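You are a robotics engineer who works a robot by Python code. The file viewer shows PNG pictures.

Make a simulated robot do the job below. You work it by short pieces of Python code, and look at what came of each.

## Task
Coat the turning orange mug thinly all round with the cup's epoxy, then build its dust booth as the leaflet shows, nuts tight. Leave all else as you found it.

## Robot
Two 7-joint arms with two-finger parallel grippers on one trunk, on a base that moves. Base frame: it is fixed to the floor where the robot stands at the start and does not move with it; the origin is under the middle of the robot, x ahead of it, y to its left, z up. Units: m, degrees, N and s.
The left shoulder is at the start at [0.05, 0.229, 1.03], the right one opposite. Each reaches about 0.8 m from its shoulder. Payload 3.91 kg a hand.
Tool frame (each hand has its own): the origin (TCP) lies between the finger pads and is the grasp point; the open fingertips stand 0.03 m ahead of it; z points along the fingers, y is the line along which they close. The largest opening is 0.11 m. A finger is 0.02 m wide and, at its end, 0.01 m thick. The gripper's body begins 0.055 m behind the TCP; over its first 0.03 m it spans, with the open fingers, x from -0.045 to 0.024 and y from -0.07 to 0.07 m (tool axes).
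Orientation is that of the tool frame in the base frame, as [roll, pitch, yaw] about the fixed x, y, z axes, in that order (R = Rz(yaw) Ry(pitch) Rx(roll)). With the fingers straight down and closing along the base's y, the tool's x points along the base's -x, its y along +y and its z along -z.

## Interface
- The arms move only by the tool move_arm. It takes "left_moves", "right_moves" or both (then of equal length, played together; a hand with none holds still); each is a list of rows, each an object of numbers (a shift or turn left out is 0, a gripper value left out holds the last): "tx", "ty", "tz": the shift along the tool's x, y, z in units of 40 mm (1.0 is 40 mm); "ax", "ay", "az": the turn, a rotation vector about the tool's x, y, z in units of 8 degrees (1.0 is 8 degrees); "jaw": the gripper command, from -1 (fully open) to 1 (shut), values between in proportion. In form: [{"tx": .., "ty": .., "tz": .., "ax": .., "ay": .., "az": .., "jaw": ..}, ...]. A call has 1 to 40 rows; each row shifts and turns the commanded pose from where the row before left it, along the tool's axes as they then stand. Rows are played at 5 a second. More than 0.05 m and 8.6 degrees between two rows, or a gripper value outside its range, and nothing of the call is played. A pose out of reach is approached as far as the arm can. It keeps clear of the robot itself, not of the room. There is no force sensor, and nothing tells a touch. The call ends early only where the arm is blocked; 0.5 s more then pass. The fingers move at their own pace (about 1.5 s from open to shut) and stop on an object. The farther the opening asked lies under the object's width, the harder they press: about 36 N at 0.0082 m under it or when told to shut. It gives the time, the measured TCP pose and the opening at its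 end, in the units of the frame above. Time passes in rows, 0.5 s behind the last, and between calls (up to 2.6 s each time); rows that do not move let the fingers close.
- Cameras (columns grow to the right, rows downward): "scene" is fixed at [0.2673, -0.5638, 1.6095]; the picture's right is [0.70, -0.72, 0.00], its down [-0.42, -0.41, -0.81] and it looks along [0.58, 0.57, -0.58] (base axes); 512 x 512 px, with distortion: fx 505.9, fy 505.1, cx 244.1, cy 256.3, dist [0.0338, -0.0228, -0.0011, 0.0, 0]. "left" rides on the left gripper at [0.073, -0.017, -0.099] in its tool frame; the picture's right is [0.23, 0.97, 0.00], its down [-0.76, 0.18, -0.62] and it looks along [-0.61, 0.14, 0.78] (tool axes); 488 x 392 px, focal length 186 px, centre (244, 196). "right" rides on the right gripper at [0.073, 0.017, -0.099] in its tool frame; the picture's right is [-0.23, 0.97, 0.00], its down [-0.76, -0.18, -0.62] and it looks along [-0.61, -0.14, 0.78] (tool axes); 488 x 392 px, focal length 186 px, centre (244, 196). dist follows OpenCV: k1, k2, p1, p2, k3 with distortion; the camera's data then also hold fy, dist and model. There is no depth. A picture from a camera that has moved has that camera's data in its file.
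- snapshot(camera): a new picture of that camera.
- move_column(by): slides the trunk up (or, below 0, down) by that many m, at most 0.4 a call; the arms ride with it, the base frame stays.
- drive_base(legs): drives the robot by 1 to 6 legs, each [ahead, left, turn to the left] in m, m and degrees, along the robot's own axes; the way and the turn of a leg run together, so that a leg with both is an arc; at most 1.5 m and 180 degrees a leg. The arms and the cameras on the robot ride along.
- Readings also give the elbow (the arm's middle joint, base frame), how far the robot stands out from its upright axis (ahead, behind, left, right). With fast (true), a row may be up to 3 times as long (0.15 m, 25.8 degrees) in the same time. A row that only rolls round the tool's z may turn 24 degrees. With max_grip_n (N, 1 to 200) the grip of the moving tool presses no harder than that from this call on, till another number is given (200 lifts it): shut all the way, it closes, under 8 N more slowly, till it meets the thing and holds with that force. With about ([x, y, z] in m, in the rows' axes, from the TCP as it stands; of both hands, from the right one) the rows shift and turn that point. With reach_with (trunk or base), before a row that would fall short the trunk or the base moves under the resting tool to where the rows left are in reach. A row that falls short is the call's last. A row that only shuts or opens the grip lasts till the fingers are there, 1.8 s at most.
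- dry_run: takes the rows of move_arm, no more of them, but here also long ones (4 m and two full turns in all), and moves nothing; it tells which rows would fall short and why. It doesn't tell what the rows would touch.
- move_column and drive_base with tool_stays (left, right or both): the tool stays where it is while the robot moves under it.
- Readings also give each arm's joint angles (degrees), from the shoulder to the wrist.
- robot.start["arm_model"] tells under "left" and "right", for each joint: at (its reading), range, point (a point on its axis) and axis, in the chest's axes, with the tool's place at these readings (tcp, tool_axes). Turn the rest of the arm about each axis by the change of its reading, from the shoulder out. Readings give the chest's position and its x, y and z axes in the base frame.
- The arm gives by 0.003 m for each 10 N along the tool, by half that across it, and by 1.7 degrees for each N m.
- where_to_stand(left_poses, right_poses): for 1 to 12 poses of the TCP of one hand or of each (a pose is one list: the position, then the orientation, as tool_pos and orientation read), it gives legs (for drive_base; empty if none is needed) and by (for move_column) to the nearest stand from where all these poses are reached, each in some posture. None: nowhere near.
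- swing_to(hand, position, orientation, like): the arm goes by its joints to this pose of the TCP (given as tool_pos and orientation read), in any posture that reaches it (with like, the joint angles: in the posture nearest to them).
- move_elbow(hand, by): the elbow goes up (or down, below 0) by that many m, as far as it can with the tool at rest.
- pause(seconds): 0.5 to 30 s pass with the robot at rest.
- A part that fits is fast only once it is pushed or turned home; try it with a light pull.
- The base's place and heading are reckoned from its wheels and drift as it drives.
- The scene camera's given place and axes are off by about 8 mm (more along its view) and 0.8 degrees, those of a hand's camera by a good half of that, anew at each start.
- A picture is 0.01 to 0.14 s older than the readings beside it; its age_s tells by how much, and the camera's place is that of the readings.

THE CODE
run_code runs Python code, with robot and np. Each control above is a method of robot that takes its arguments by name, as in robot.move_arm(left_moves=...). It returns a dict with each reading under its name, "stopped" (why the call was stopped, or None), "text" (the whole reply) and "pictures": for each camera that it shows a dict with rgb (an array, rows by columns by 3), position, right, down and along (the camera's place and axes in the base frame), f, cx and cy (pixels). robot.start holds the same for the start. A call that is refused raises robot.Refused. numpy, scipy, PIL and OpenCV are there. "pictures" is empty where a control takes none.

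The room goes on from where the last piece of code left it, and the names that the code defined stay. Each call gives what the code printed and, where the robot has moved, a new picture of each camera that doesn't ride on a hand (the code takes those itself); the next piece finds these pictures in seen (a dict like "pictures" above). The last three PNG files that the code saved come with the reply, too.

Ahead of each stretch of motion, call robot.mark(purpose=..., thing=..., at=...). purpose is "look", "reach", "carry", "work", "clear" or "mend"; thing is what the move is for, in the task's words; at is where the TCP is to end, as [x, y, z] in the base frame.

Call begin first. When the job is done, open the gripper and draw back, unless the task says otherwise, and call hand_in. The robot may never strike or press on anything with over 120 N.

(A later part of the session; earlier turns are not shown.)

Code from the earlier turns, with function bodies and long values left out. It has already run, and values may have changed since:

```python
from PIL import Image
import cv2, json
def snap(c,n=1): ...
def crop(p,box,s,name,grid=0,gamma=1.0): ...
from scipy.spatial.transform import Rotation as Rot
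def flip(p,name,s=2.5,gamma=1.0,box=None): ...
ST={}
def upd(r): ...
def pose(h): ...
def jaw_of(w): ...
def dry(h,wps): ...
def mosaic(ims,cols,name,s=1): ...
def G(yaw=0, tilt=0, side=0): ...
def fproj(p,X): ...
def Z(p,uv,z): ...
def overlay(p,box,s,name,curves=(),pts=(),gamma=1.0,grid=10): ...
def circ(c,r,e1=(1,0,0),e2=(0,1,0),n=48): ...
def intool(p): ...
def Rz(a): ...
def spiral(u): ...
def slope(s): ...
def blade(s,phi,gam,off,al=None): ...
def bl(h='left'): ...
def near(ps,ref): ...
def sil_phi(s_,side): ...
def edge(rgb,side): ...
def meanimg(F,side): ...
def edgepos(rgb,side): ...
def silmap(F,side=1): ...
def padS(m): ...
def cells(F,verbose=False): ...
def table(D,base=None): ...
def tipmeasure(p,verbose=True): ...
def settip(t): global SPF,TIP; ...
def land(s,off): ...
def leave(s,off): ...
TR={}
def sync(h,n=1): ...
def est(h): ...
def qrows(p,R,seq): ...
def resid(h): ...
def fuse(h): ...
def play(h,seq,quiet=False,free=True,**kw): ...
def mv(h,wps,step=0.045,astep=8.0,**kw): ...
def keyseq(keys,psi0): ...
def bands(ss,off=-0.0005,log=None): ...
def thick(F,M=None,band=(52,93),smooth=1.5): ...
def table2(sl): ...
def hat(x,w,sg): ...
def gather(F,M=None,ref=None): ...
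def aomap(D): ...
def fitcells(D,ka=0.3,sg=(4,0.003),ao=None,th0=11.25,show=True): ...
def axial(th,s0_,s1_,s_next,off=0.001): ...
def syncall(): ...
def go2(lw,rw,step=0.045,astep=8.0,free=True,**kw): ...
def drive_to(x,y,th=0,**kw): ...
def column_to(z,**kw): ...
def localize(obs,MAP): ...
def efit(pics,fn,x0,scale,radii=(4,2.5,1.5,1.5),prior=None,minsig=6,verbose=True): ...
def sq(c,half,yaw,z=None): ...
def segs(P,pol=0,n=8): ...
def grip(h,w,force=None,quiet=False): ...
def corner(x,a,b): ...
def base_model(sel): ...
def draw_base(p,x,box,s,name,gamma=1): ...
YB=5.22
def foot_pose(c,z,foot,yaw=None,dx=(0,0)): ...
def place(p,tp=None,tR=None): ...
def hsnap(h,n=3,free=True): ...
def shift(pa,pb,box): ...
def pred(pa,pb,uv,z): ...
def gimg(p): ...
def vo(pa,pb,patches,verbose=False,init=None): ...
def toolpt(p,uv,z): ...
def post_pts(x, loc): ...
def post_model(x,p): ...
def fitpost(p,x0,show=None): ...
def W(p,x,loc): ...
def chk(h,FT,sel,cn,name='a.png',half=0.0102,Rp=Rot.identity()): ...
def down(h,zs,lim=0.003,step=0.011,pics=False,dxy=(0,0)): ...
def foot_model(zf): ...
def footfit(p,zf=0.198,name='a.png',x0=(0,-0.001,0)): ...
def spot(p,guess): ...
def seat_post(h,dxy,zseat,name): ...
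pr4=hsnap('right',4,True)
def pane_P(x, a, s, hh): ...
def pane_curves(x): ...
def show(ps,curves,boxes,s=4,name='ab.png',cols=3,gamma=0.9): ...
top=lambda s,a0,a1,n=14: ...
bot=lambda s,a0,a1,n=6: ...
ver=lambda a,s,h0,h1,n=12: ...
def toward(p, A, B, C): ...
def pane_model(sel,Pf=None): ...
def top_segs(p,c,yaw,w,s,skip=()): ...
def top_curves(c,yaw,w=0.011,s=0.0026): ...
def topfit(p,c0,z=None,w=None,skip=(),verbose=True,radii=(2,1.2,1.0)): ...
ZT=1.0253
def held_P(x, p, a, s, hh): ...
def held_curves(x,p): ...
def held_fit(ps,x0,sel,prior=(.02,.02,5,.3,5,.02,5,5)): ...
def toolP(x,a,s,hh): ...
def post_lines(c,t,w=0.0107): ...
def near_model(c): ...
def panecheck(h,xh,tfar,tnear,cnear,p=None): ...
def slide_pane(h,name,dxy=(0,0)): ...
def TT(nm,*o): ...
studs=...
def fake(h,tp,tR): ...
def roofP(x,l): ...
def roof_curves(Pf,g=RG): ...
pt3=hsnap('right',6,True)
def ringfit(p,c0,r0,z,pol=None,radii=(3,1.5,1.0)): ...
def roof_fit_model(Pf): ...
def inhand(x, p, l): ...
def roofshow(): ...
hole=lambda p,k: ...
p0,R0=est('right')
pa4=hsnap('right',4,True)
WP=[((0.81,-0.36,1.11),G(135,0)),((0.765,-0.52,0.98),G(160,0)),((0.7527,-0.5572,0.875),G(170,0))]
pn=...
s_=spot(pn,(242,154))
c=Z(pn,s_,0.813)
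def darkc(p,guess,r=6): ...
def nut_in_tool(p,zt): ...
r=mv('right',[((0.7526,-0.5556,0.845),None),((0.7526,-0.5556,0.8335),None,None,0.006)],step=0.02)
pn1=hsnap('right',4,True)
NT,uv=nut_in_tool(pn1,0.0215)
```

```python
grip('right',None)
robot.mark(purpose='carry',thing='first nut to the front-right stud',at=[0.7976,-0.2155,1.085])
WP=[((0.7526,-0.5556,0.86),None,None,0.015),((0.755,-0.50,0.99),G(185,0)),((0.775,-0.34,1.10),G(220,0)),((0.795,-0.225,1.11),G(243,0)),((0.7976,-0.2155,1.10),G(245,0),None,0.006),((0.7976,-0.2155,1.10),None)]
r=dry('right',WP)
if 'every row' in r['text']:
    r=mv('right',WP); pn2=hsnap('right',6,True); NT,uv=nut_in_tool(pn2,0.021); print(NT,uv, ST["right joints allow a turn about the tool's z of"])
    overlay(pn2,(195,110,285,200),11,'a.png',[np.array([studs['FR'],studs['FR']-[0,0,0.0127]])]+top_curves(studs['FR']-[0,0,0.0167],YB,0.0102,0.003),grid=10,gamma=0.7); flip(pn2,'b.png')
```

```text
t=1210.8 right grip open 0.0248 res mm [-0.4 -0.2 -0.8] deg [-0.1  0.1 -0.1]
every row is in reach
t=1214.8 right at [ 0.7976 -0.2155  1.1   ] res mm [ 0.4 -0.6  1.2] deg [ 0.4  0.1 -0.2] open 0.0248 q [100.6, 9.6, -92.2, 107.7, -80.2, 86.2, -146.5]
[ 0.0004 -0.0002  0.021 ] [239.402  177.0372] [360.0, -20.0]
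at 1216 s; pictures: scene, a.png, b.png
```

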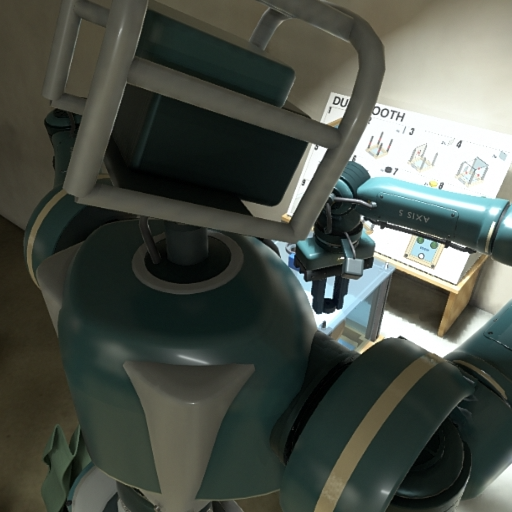

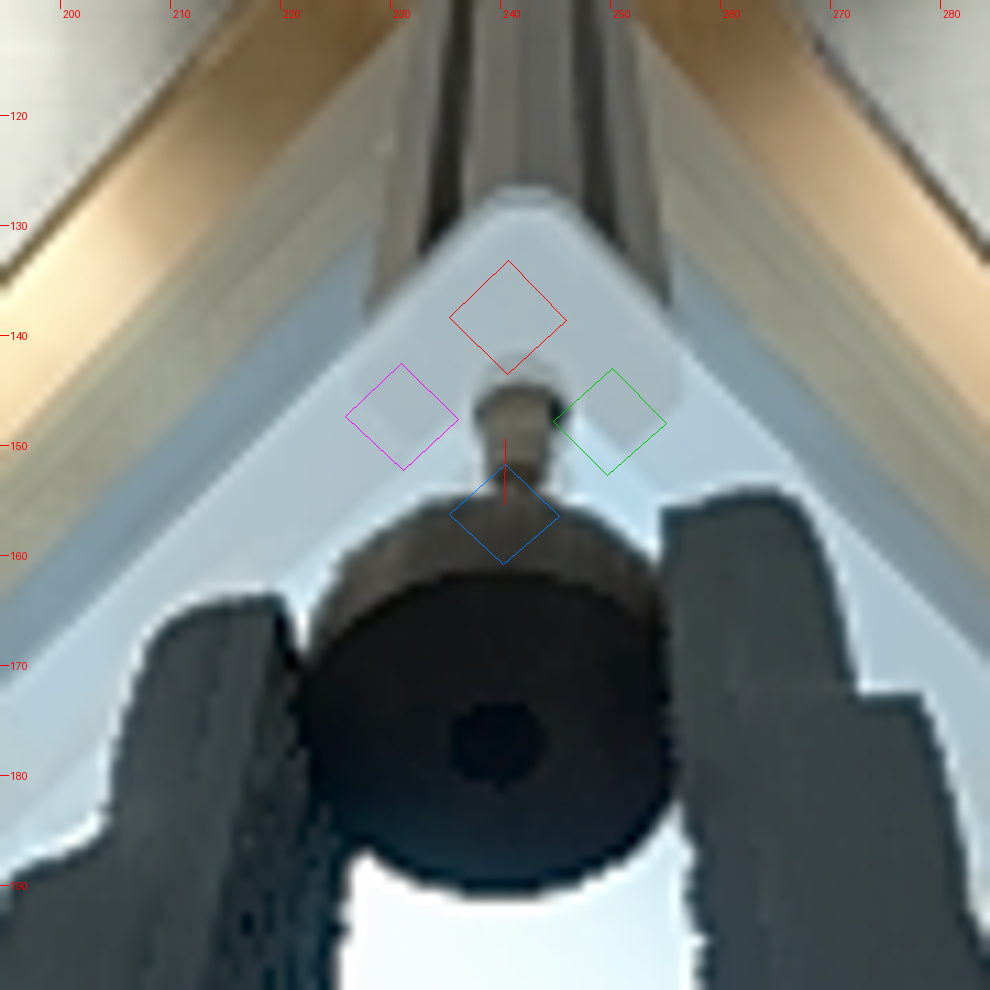

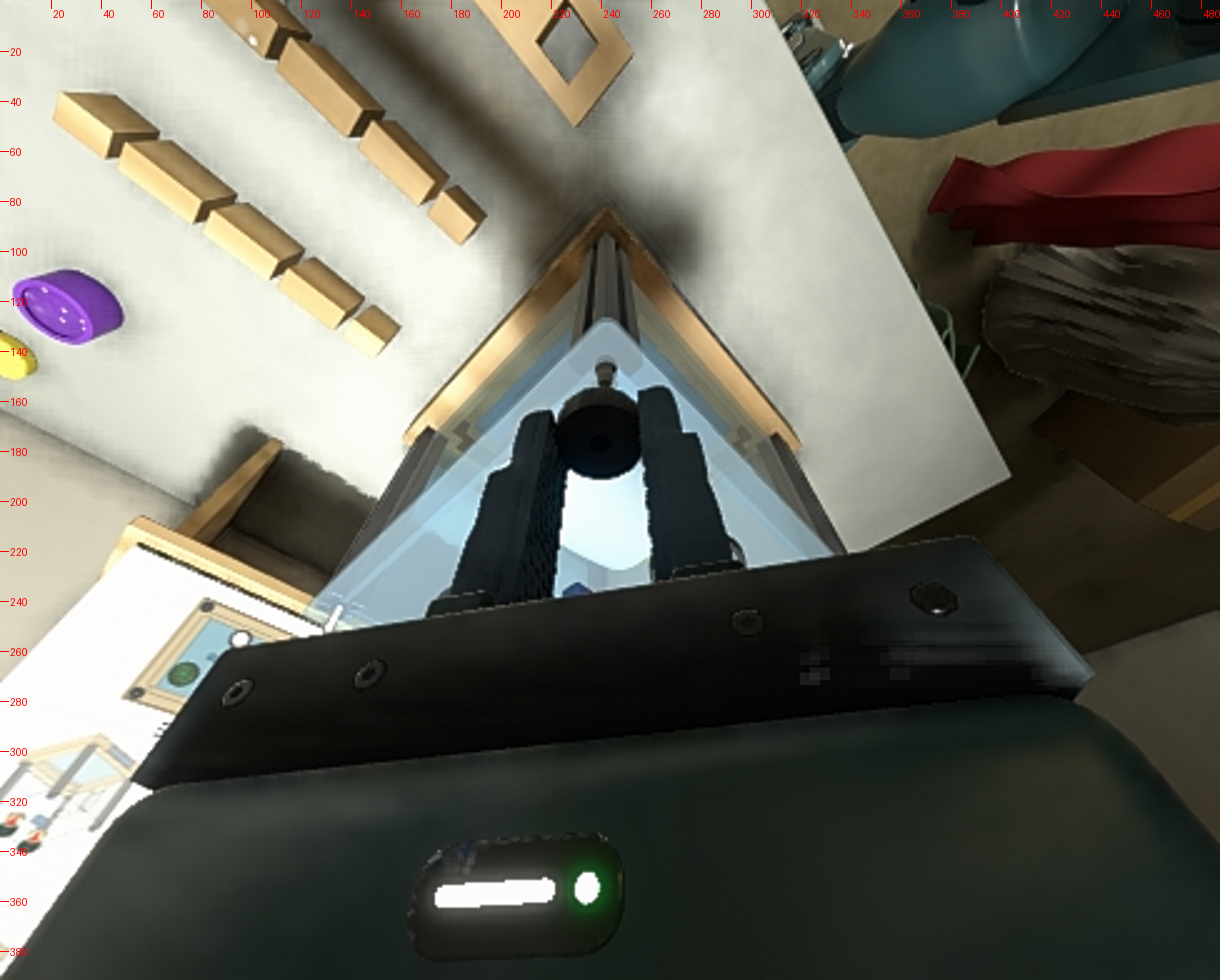

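```python
p0,R0=est('right'); q=p0+R0.apply([0.0003,0.0011,0]); q[2]=1.078
r=mv('right',[(q,None),(q,None)],step=0.008)
def nutview(h,NT,name='a.png',zt=None):
    p=hsnap(h,6,True); ax=p['tp']+p['tR'].apply(NT); 
    overlay(p,(200,115,290,200),11,name,[circ([ax[0],ax[1],1.0293],0.0045),inrf(ax)]+top_curves([ax[0],ax[1],ZT],YB,0.0104,0.003),grid=10,gamma=0.7); return p
def inrf(ax): return sq([ax[0],ax[1],1.0293],0.015,YB)
pn3=nutview('right',NT)
```

```text
t=1219.8 right at [ 0.7966 -0.2154  1.078 ] res mm [-0.7 -1.4  1.8] deg [ 0.2 -0.  -0.1] open 0.0248 q [98.6, 9.5, -94.3, 108.5, -82.9, 84.4, -145.7]
at 1221 s; pictures: scene, a.png
```

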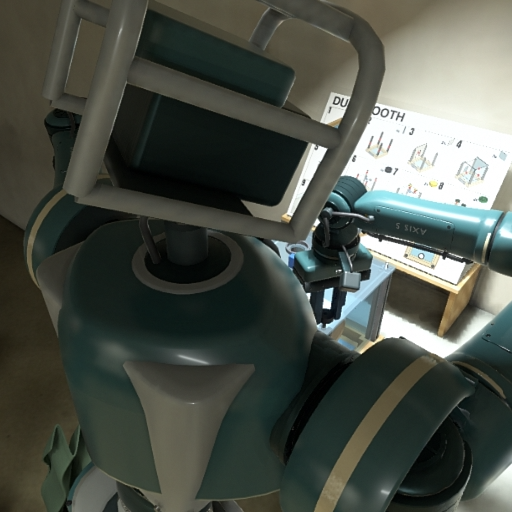

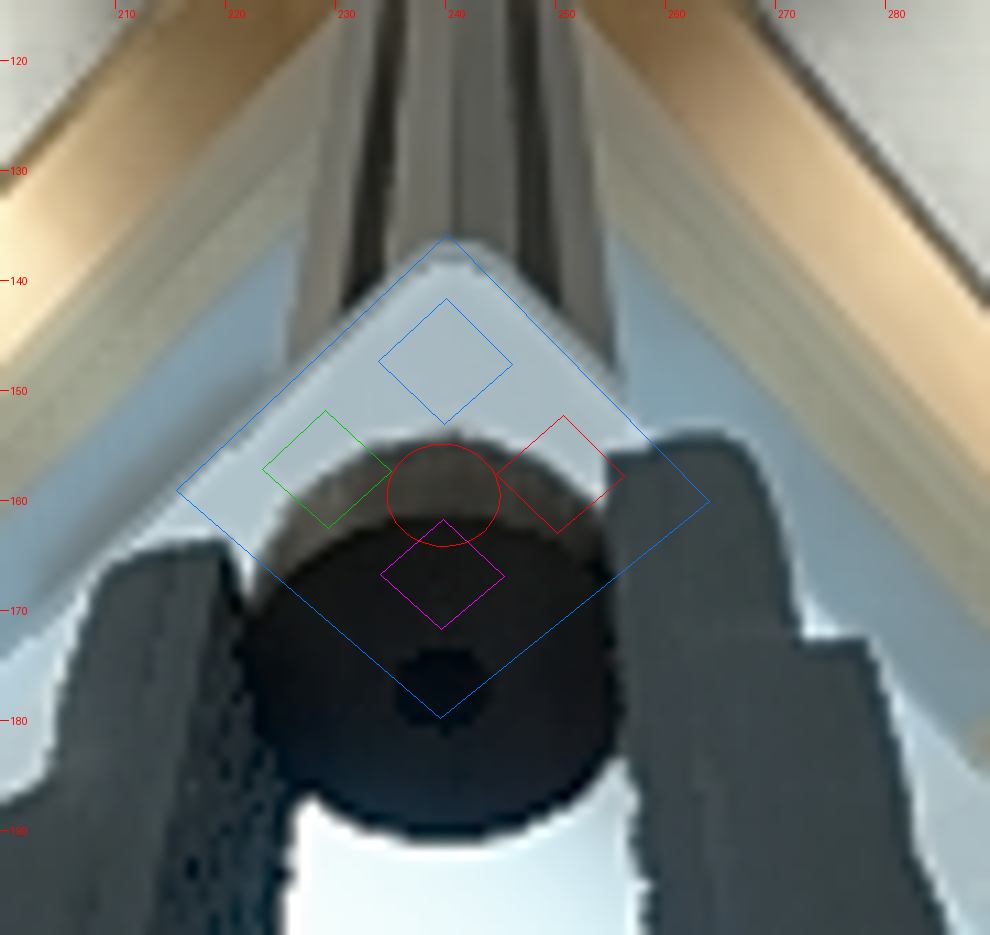

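```python
p0,R0=est('right'); d=R0.apply([0,0.0005,0])
ok,s=down('right',[1.0745,1.0715,1.0685],lim=0.0035,step=0.002,pics=True,dxy=d[:2])
PTN=[((20,35,60,65),0.83),((120,85,200,140),0.83),((5,105,50,140),0.83),((215,0,255,50),0.83),((200,95,225,125),0.84),((255,95,290,130),0.84)]
for z,p in s:
    a,R=vo(pn3,p,PTN); print(z,np.round(p['tp'],4),'->',np.round(a,4),'nut',nut_in_tool(p,0.021)[0])
crop(s[-1][1],(200,115,290,200),11,'a.png',10,0.6)
```

```text
t=1224.4 right at [ 0.796  -0.2155  1.0745] res mm [ 0.9  0.1 -0.6] deg [ 0.2 -0.  -0. ] open 0.0248 q [98.1, 9.3, -94.8, 108.3, -83.5, 84.1, -145.8]
t=1225.8 right at [ 0.796  -0.2155  1.0715] res mm [ 2.3  1.  -0.9] deg [ 0.2 -0.  -0. ] open 0.0248 q [97.8, 9.3, -95.0, 108.3, -83.9, 83.8, -145.8]
t=1227.0 right at [ 0.796  -0.2155  1.0685] res mm [-0.1  0.2  0.4] deg [ 0.1 -0.1 -0. ] open 0.0248 q [97.6, 9.2, -95.3, 108.4, -84.2, 83.6, -145.5]
1.0745 [ 0.7969 -0.2154  1.0739] -> [ 0.797  -0.2156  1.0739] nut [0.0003 0.0001 0.021 ]
1.0715 [ 0.7983 -0.2145  1.0706] -> [ 0.797  -0.2159  1.0711] nut [0.0003 0.0001 0.021 ]
1.0685 [ 0.7959 -0.2153  1.0689] -> [ 0.7959 -0.2162  1.069 ] nut [0.0003 0.0001 0.021 ]
at 1228 s; pictures: scene, a.png
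```

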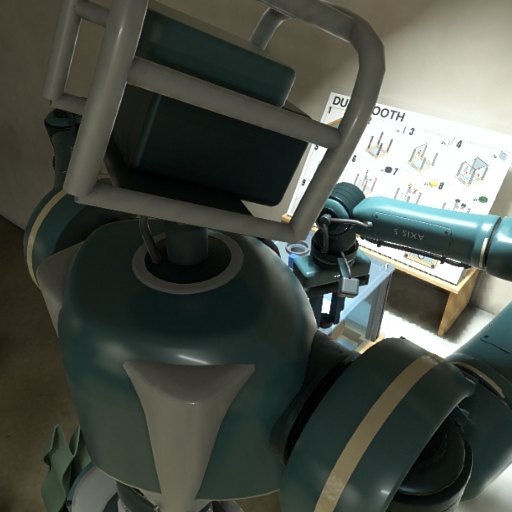

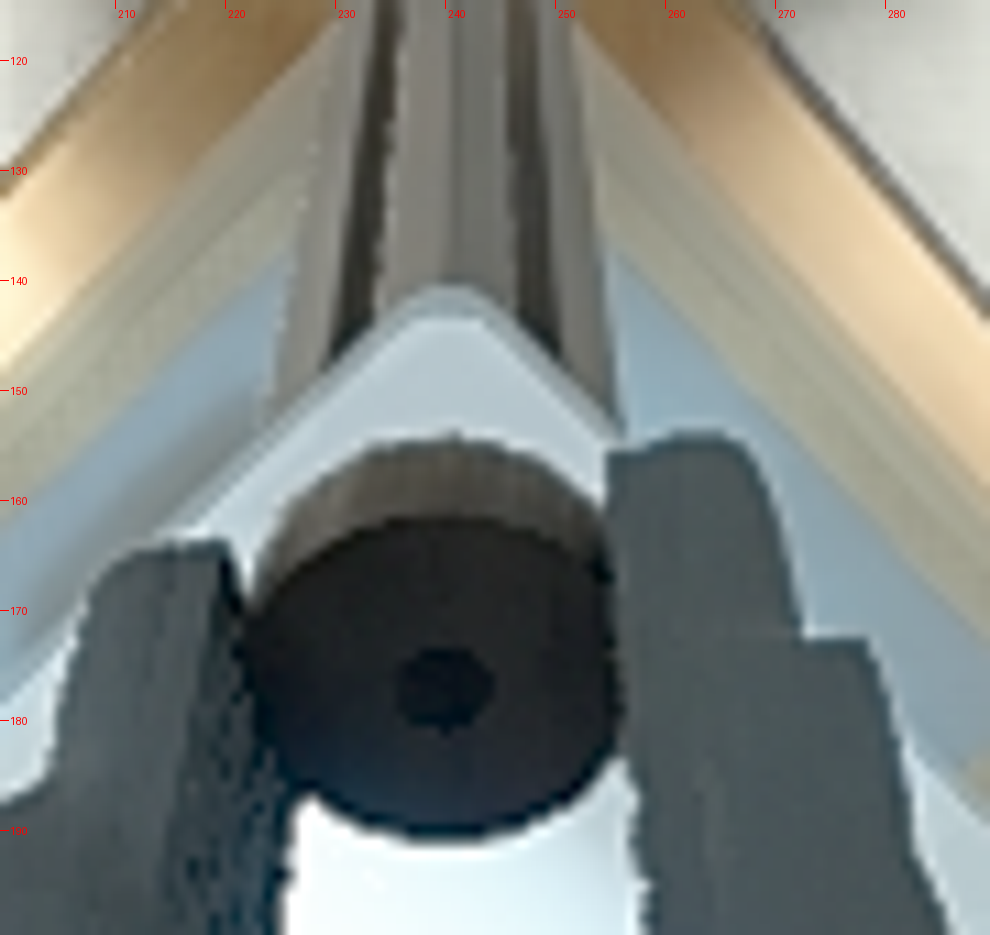

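```python
ok,s=down('right',[1.0655,1.0625,1.0595],lim=0.0022,step=0.003,pics=True)
for z,p in s:
    a,R=vo(pn3,p,PTN); print(z,np.round(p['tp'],4),'->',np.round(a,4),'nut',nut_in_tool(p,0.021)[0])
crop(s[-1][1],(200,115,290,200),11,'a.png',10,0.6); pn4=s[-1][1]
```

```text
t=1231.0 right at [ 0.796  -0.2155  1.0655] res mm [1.  1.3 2.2] deg [ 0.1 -0.1 -0. ] open 0.0248 q [97.4, 9.1, -95.4, 108.3, -84.3, 83.6, -145.6]
t=1232.3 right at [ 0.796  -0.2155  1.0625] res mm [1.  1.4 5.2] deg [ 0.1 -0.1 -0. ] open 0.0248 q [97.4, 9.1, -95.4, 108.2, -84.3, 83.6, -145.6]
guard: resistance at 1.0625
1.0655 [ 0.797  -0.2142  1.0677] -> [ 0.7962 -0.2156  1.0675] nut [0.0003 0.0001 0.021 ]
1.0625 [ 0.797  -0.2141  1.0677] -> [ 0.796  -0.2157  1.0674] nut [0.0003 0.0001 0.021 ]
at 1233 s; pictures: scene, a.png
```

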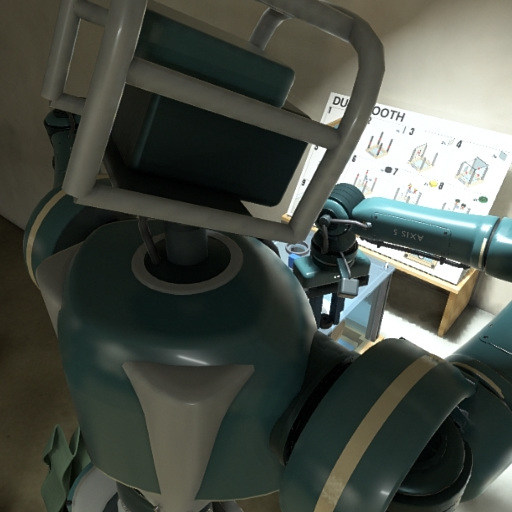

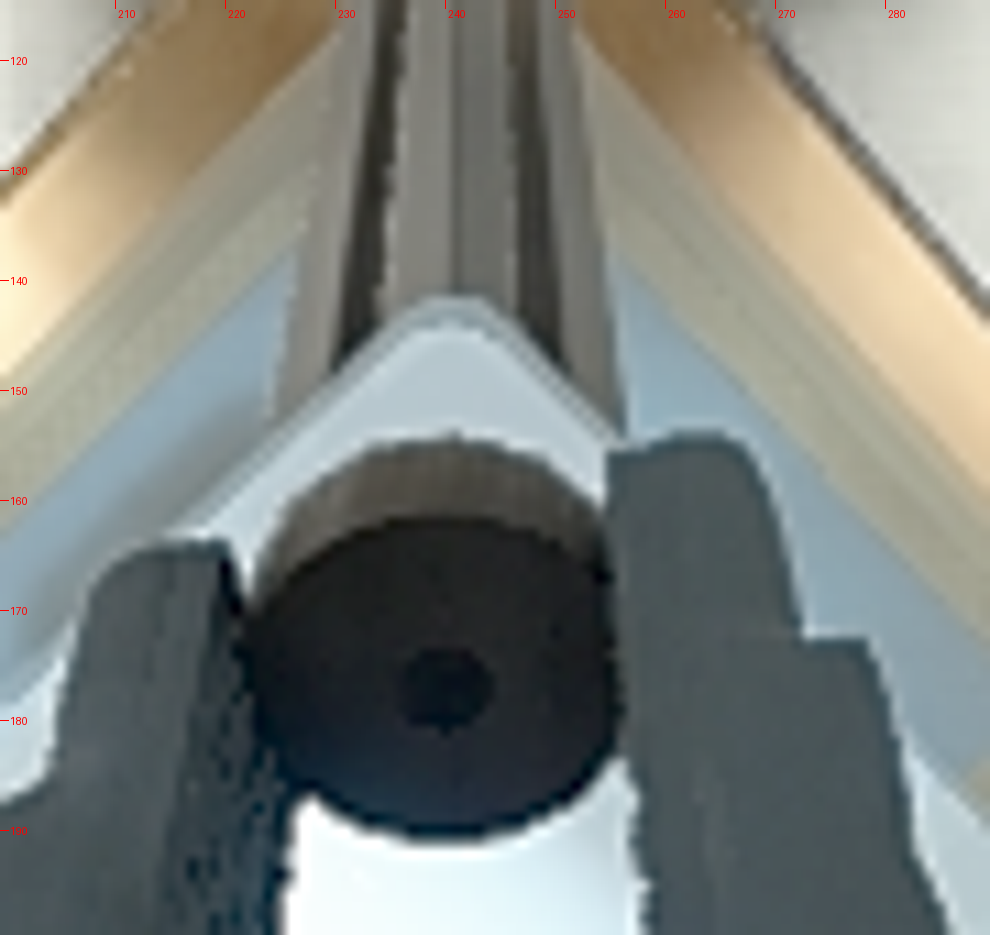

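```python
def roll(h,deg,rate=16,z=None,jaw=None,quiet=False):
    p,R=est(h); seq=[]
    if z is not None: p=np.r_[p[:2],z]; seq.append((p,R,jaw))
    n=int(np.ceil(abs(deg)/rate))
    rows,p1,R1=qrows(*est(h),seq) if seq else ([],)+est(h)
    a=round(deg/n/8,3); rr=[{'az':a} for i in range(n)]
    if jaw is not None: rr[0]['jaw']=jaw
    r=upd(robot.move_arm(**{h+'_moves':rows+rr})); TR[h][0]=p1; TR[h][1]=R1*Rot.from_euler('z',a*8*n,degrees=True)
    e,ea=resid(h)
    if r['stopped']: print('STOPPED',r['text'][:400]); sync(h)
    if not quiet: print('t=%s z=%.4f res mm %s deg %s open %s J7 %s'%(r['t'],r[h+'_tool_pos'][2],np.round(e*1000,1),np.round(ea,2),r[h+'_opening'],r[h+'_joint angles'][6]))
    return r
robot.mark(purpose='work',thing='screw the front-right nut down',at=[0.7968,-0.215,1.062])
p0,R0=est('right'); mv('right',[((0.7965,-0.2151,1.0635),None)],free=False)
for k in range(3):
    r=roll('right',90)
    if abs(resid('right')[1][2])>0.5: break
pn5=hsnap('right',4,False); flip(pn5,'a.png')
```

```text
t=1233.6 right at [ 0.7965 -0.2151  1.0635] res mm [1.  1.3 4.2] deg [-0.2  0.1 -0.1] open 0.0248 q [97.4, 9.0, -95.4, 108.0, -84.2, 83.7, -145.7]
t=1235.2 z=1.0668 res mm [-0.8  0.2  3.3] deg [ 0.02 -0.18  0.25] open 0.0248 J7 -56.5
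t=1236.9 z=1.0665 res mm [-0.6 -0.2  3. ] deg [-0.21 -0.18  0.25] open 0.0248 J7 32.7
t=1238.5 z=1.0670 res mm [0.8 0.6 3.5] deg [-0.21  0.04  0.45] open 0.0248 J7 120.0
at 1239 s; pictures: scene, a.png
```

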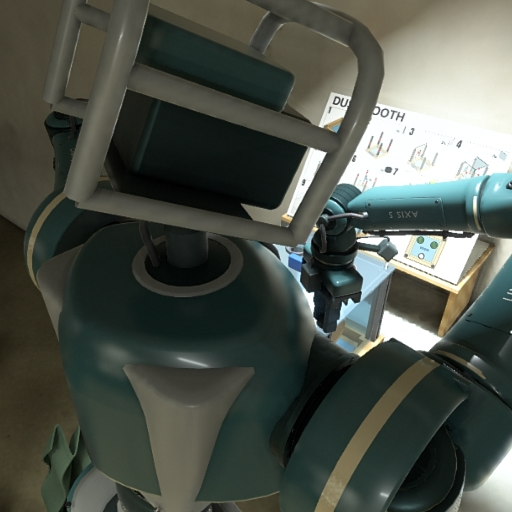

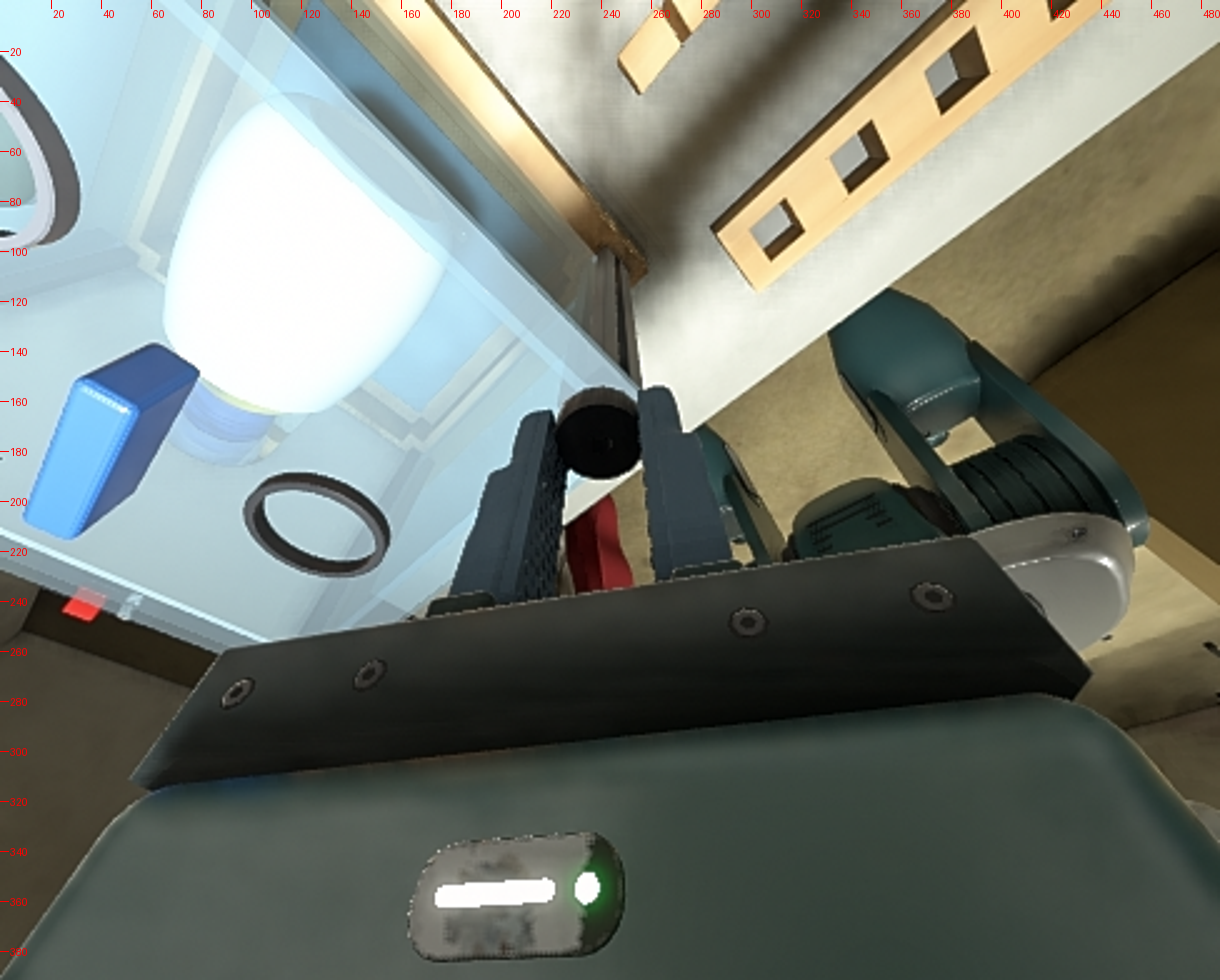

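```python
r=roll('right',42)
pn5=hsnap('right',8,False); print(nut_in_tool(pn5,0.021))
ims=[]
for q in(pn4,pn5):
    crop(q,(215,145,265,195),14,'t.png',10,0.4); ims.append(np.array(Image.open('t.png')))
mosaic(ims,2,'a.png'); ps=snap('scene',8); crop(ps,(300,290,355,345),16,'b.png',10,0.7)
```

```text
t=1243.1 z=1.0673 res mm [0.9 0.8 3.8] deg [-0.44 -0.03  0.15] open 0.0248 J7 160.6
(array([ 0.0001, -0.0001,  0.021 ]), array([239.5859, 177.3433]))
at 1247 s; pictures: scene, t.png, a.png, b.png
```

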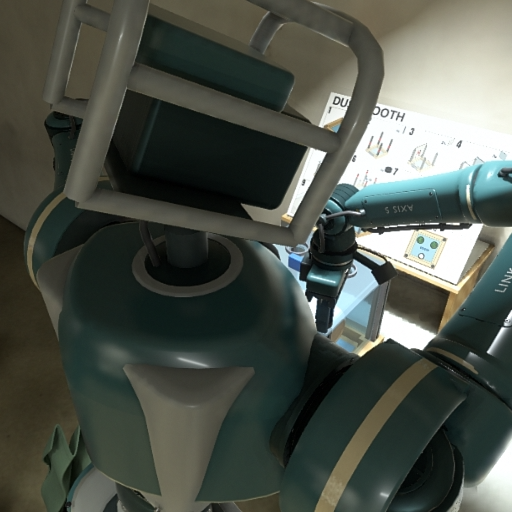

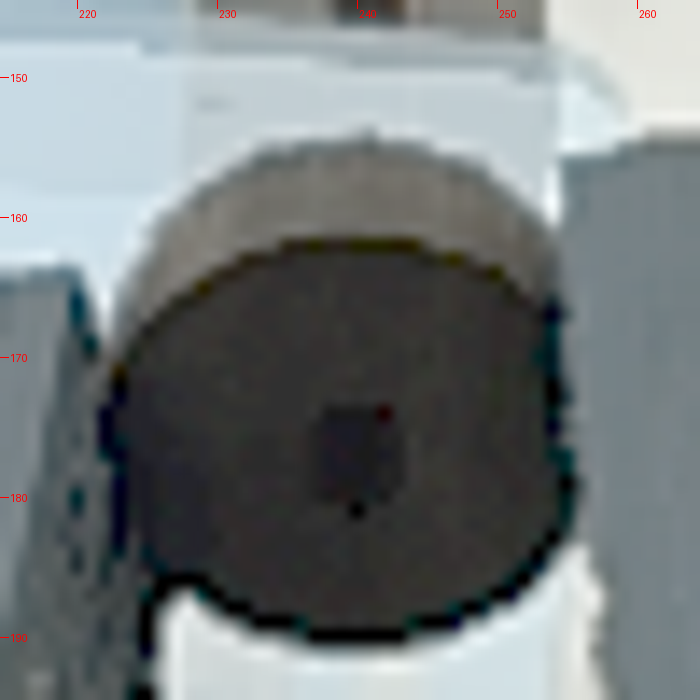

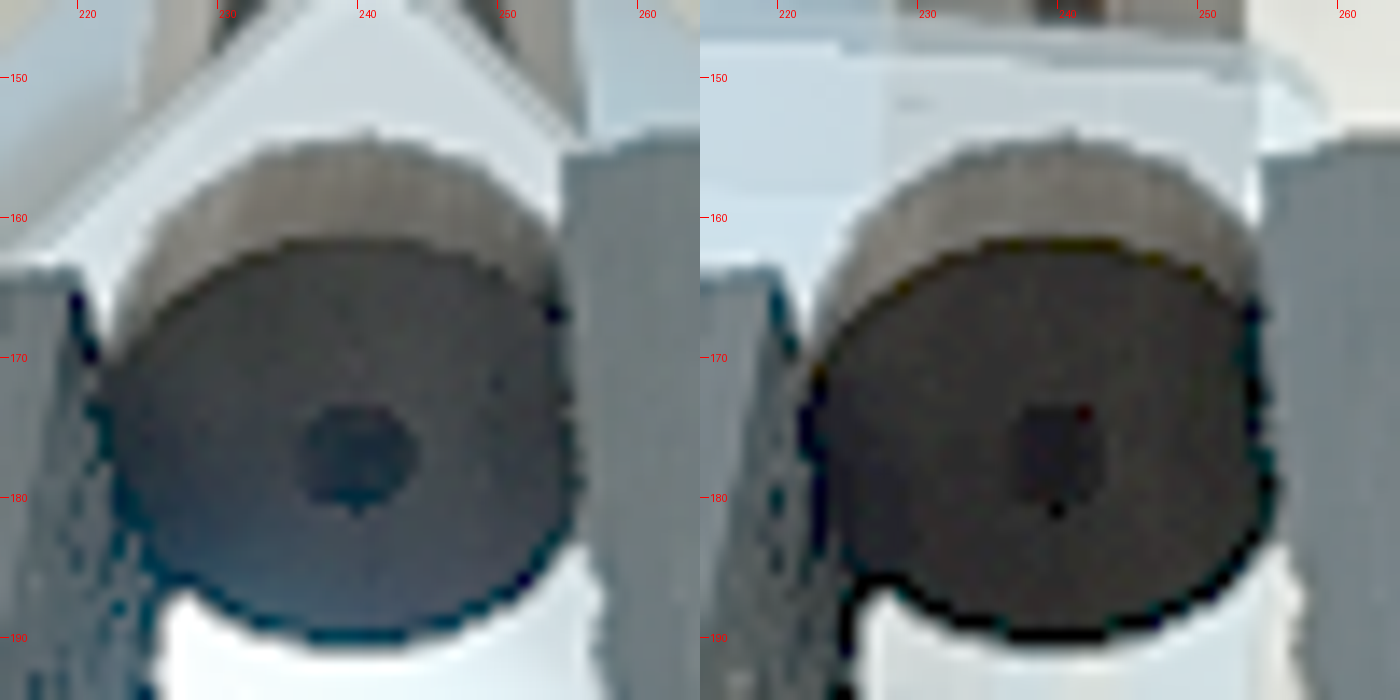

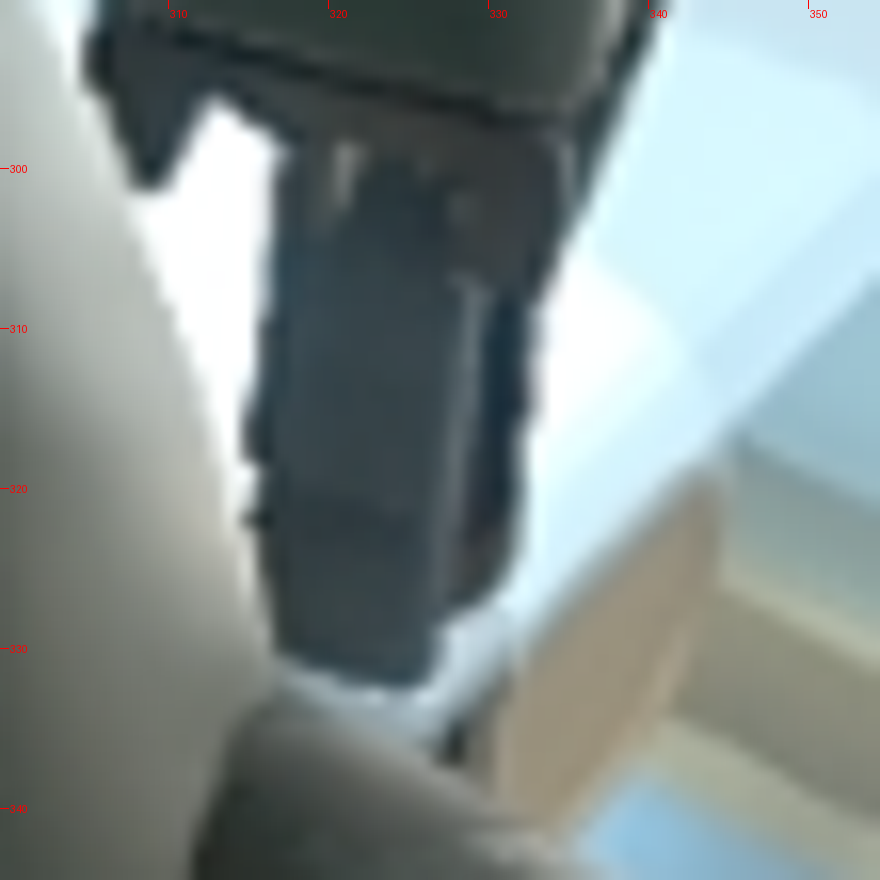

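```python
p0,R0=est('right')
r=mv('right',[((p0[0],p0[1],1.066),None,jaw_of(0.036))],free=False,quiet=True)
r=roll('right',-312,rate=24)
pn6=hsnap('right',8,False)
a,R=vo(pn4,pn6,PTN); print(pn4['tp'],a,np.degrees((R*pn4['tR'].inv()).as_rotvec()))
place(pn6,a,R)
for q in(pn4,pn6):
    uv=darkc(q,fproj(intool(q),np.array([0,0,0.021]))[0]); print(uv,Z(q,uv,1.0465))
ims=[]
for q in(pn4,pn6):
    crop(q,(215,135,265,195),14,'t.png',10,0.4); ims.append(np.array(Image.open('t.png')))
mosaic(ims,2,'a.png'); ps=snap('scene',8); crop(ps,(300,290,355,345),16,'b.png',10,0.7)
```

```text
t=1253.7 z=1.0669 res mm [0.9 1.  0.9] deg [0.09 0.23 0.25] open 0.0359 J7 -146.2
[ 0.797  -0.2141  1.0677] [ 0.7978 -0.2139  1.0666] [0.1324 0.2229 0.1902]
[239.8188 177.1058] [ 0.7969 -0.2142  1.0465]
[239.4181 177.1755] [ 0.7974 -0.2146  1.0465]
at 1258 s; pictures: scene, t.png, a.png, b.png
```

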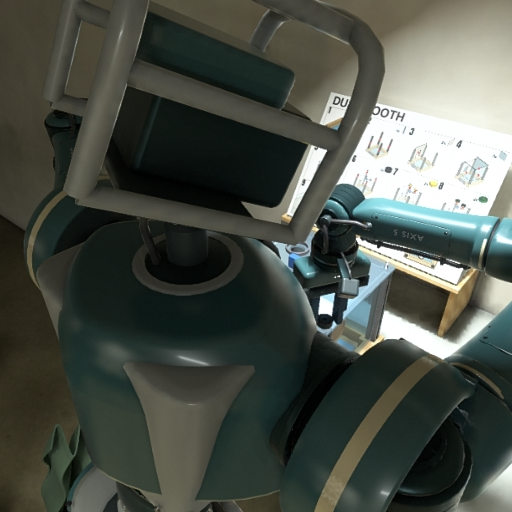

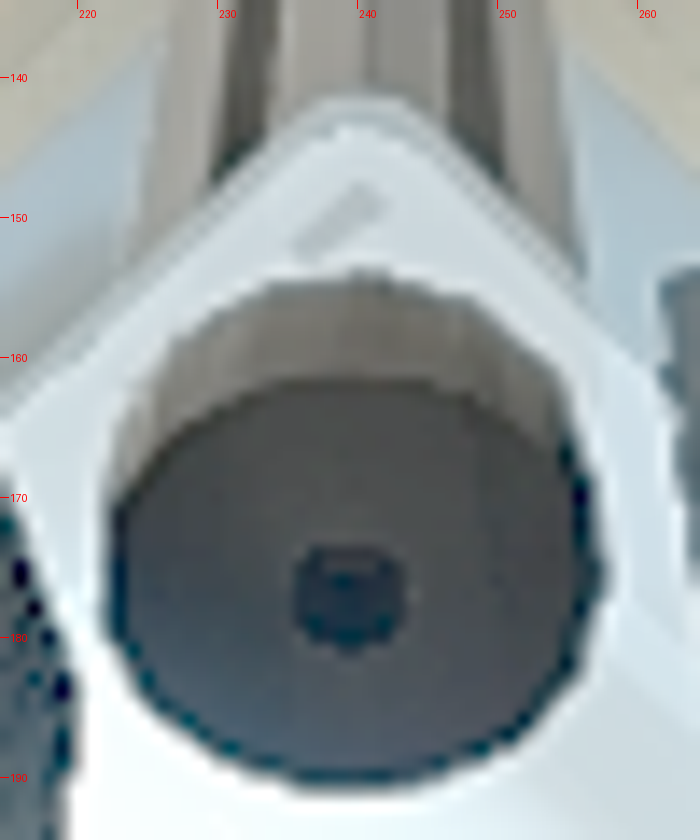

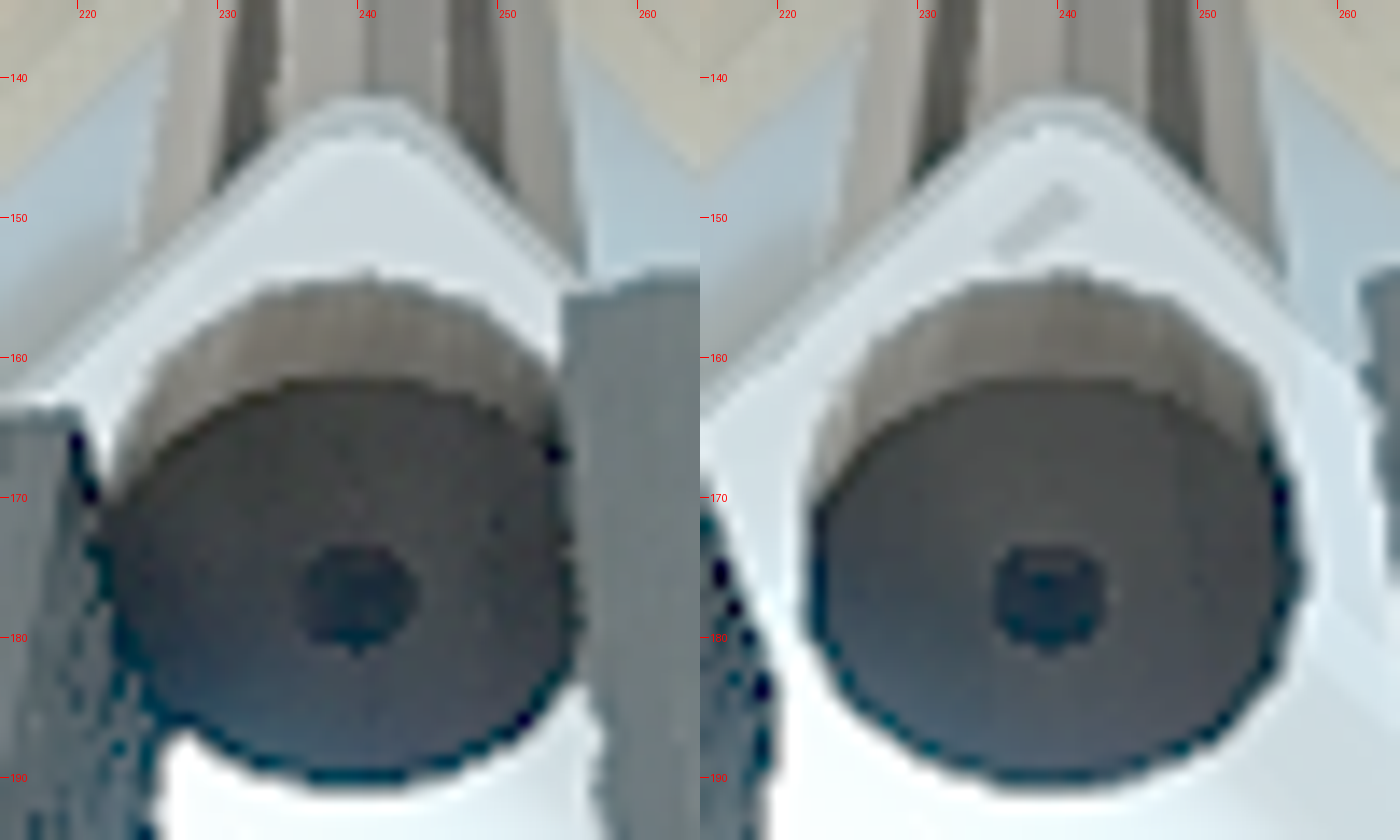

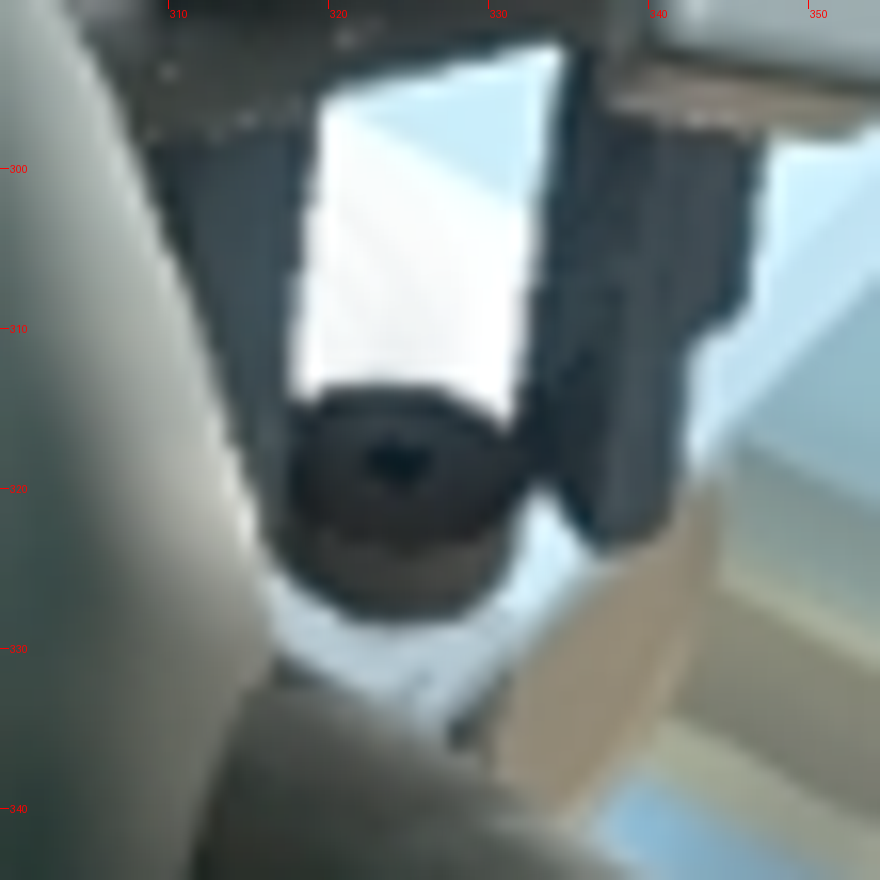

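```python
PS=[ps]; PH=[pn6]
def stroke(h,deg,push=0.003,rate=22,back=True,zt=None):
    grip(h,None,quiet=True); z0=pose(h)[0][2]; p,R=est(h)
    r=roll(h,deg,rate=rate,z=p[2]-push); e,ea=resid(h); z1=pose(h)[0][2]
    return r,ea[2],z1
def unwind(h,deg,z):
    p,R=est(h); mv(h,[((p[0],p[1],z),None,jaw_of(0.036))],free=False,quiet=True); return roll(h,-deg,rate=24)
r,tq,z1=stroke('right',312)
r=unwind('right',312,1.0655)
PS.append(snap('scene',8)); PH.append(hsnap('right',8,False))
print('scene nut',darkc(PS[0],(324.2,318.3),2),darkc(PS[1],(324.2,318.3),2),shift(PS[0],PS[1],(318,312,331,330)),'roof',shift(PS[0],PS[1],(330,250,400,300)))
ims=[]
for q in PH:
    crop(q,(215,135,265,195),14,'t.png',10,0.4); ims.append(np.array(Image.open('t.png')))
mosaic(ims,2,'a.png'); ims=[]
for q in PS:
    crop(q,(305,300,345,340),16,'t.png',10,0.7); ims.append(np.array(Image.open('t.png')))
mosaic(ims,2,'b.png')
```

```text
t=1265.4 z=1.0665 res mm [0.6 1.  3.5] deg [-0.42  0.2   0.35] open 0.0251 J7 161.0
t=1269.5 z=1.0647 res mm [ 1.7 -0.  -0.8] deg [-0.09  0.31  0.45] open 0.036 J7 -146.6
scene nut [324.3416 318.6674] [324.4902 319.084 ] (array([-0.07,  0.47], dtype=float32), 0.951) roof (array([0.35, 0.15], dtype=float32), 0.99)
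at 1273 s; pictures: scene, a.png, t.png, b.png
```

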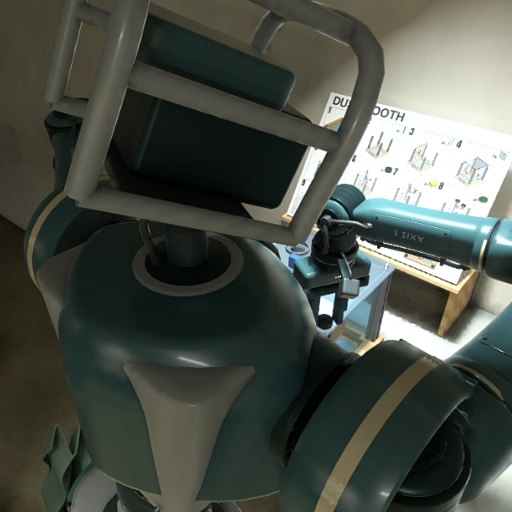

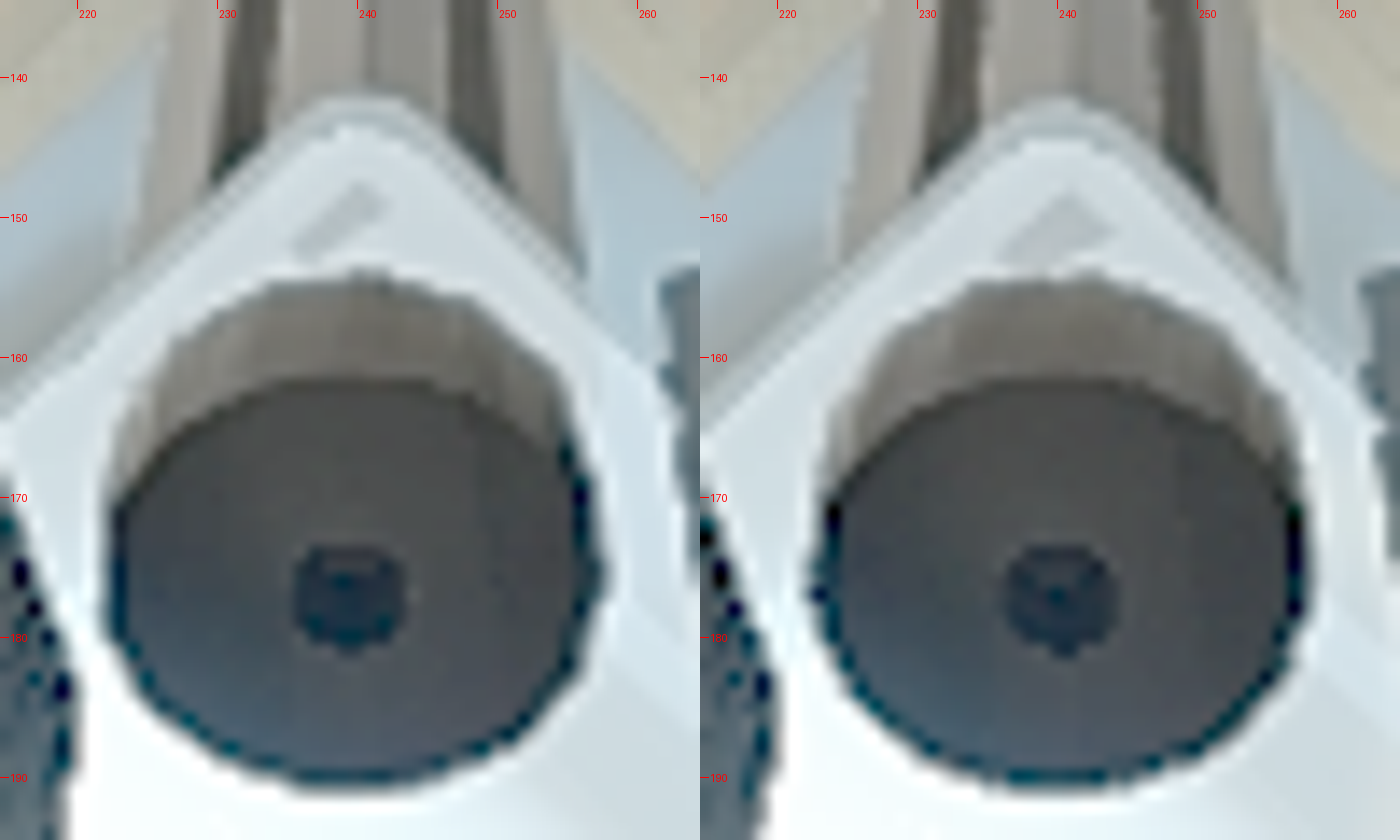

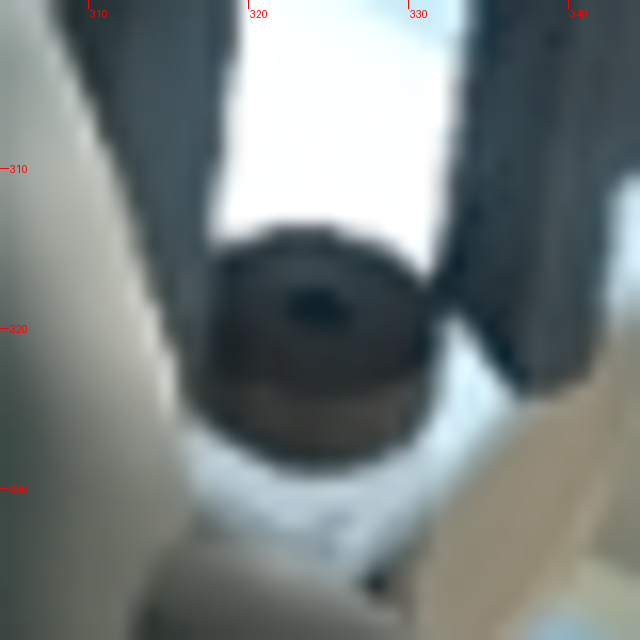

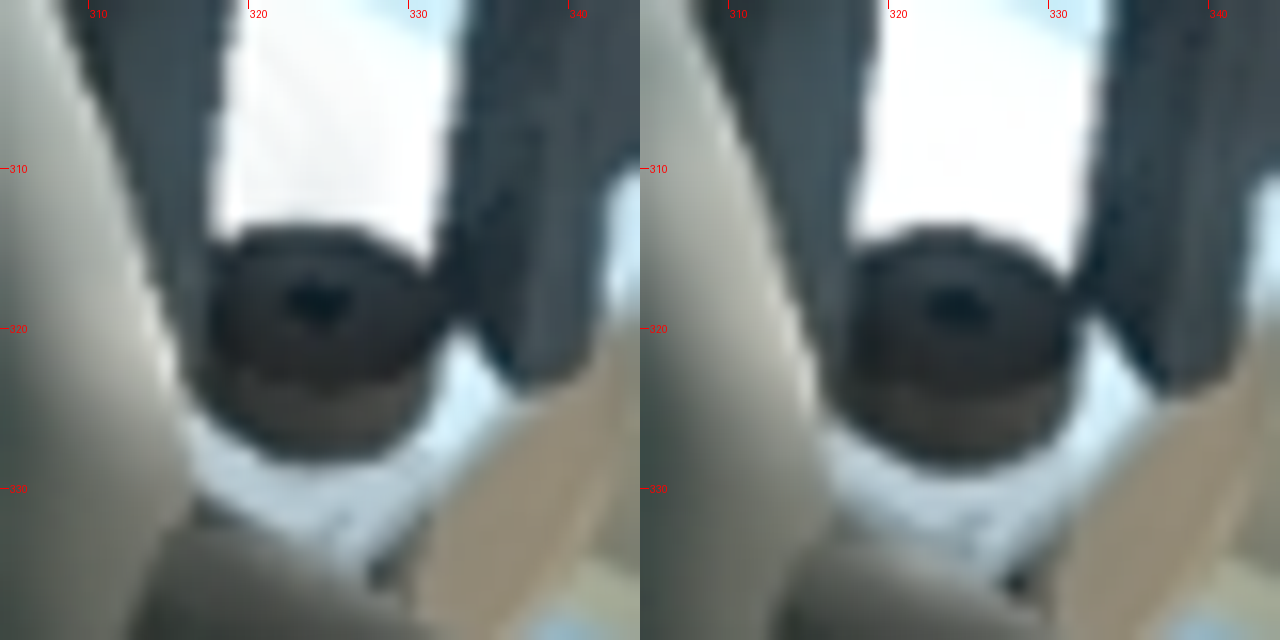

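```python
TR['right'][1]=Rz(0.33)*TR['right'][1]
def tighten(h,total,inc,lim=0.6,push=0.003,rate=22):
    grip(h,None,quiet=True); p,R=est(h); done=0; z=p[2]-push
    while done<total-1:
        d=min(inc,total-done); r=roll(h,d,rate=rate,z=z); z=None; done+=d
        if r['stopped'] or resid(h)[1][2]>lim: return done,True
    return done,False
zc=1.0655
for k in range(2):
    d,t=tighten('right',312,156)
    if t: break
    zc-=0.00087; r=unwind('right',312,zc)
    PS.append(snap('scene',6)); PH.append(hsnap('right',6,False)); print('scene',shift(PS[0],PS[-1],(318,312,331,330)))
ims=[]
for q in PH[-2:]:
    crop(q,(215,135,265,195),14,'t.png',10,0.4); ims.append(np.array(Image.open('t.png')))
mosaic(ims,2,'a.png')
```

```text
t=1278.5 z=1.0650 res mm [ 0.6 -0.7  2.5] deg [-0.02 -0.1   0.15] open 0.0251 J7 9.1
t=1280.5 z=1.0646 res mm [ 0.7 -0.8  2.1] deg [-0.25  0.05 -0.02] open 0.0251 J7 161.9
t=1284.4 z=1.0649 res mm [ 1.  -0.2  0.3] deg [ 0.    0.27 -0.32] open 0.0359 J7 -145.8
scene (array([-0.01,  0.81], dtype=float32), 0.989)
t=1289.8 z=1.0650 res mm [ 0.2 -1.   3.4] deg [-0.12 -0.2   0.52] open 0.0255 J7 9.0
t=1291.9 z=1.0624 res mm [ 0.5 -0.2  0.8] deg [-0.29  0.14  0.35] open 0.0269 J7 162.5
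t=1295.8 z=1.0634 res mm [ 0.9  1.3 -0.4] deg [ 0.05  0.14 -0.05] open 0.0358 J7 -145.8
scene (array([-0.17,  1.22], dtype=float32), 0.978)
at 1298 s; pictures: scene, t.png, a.png
```

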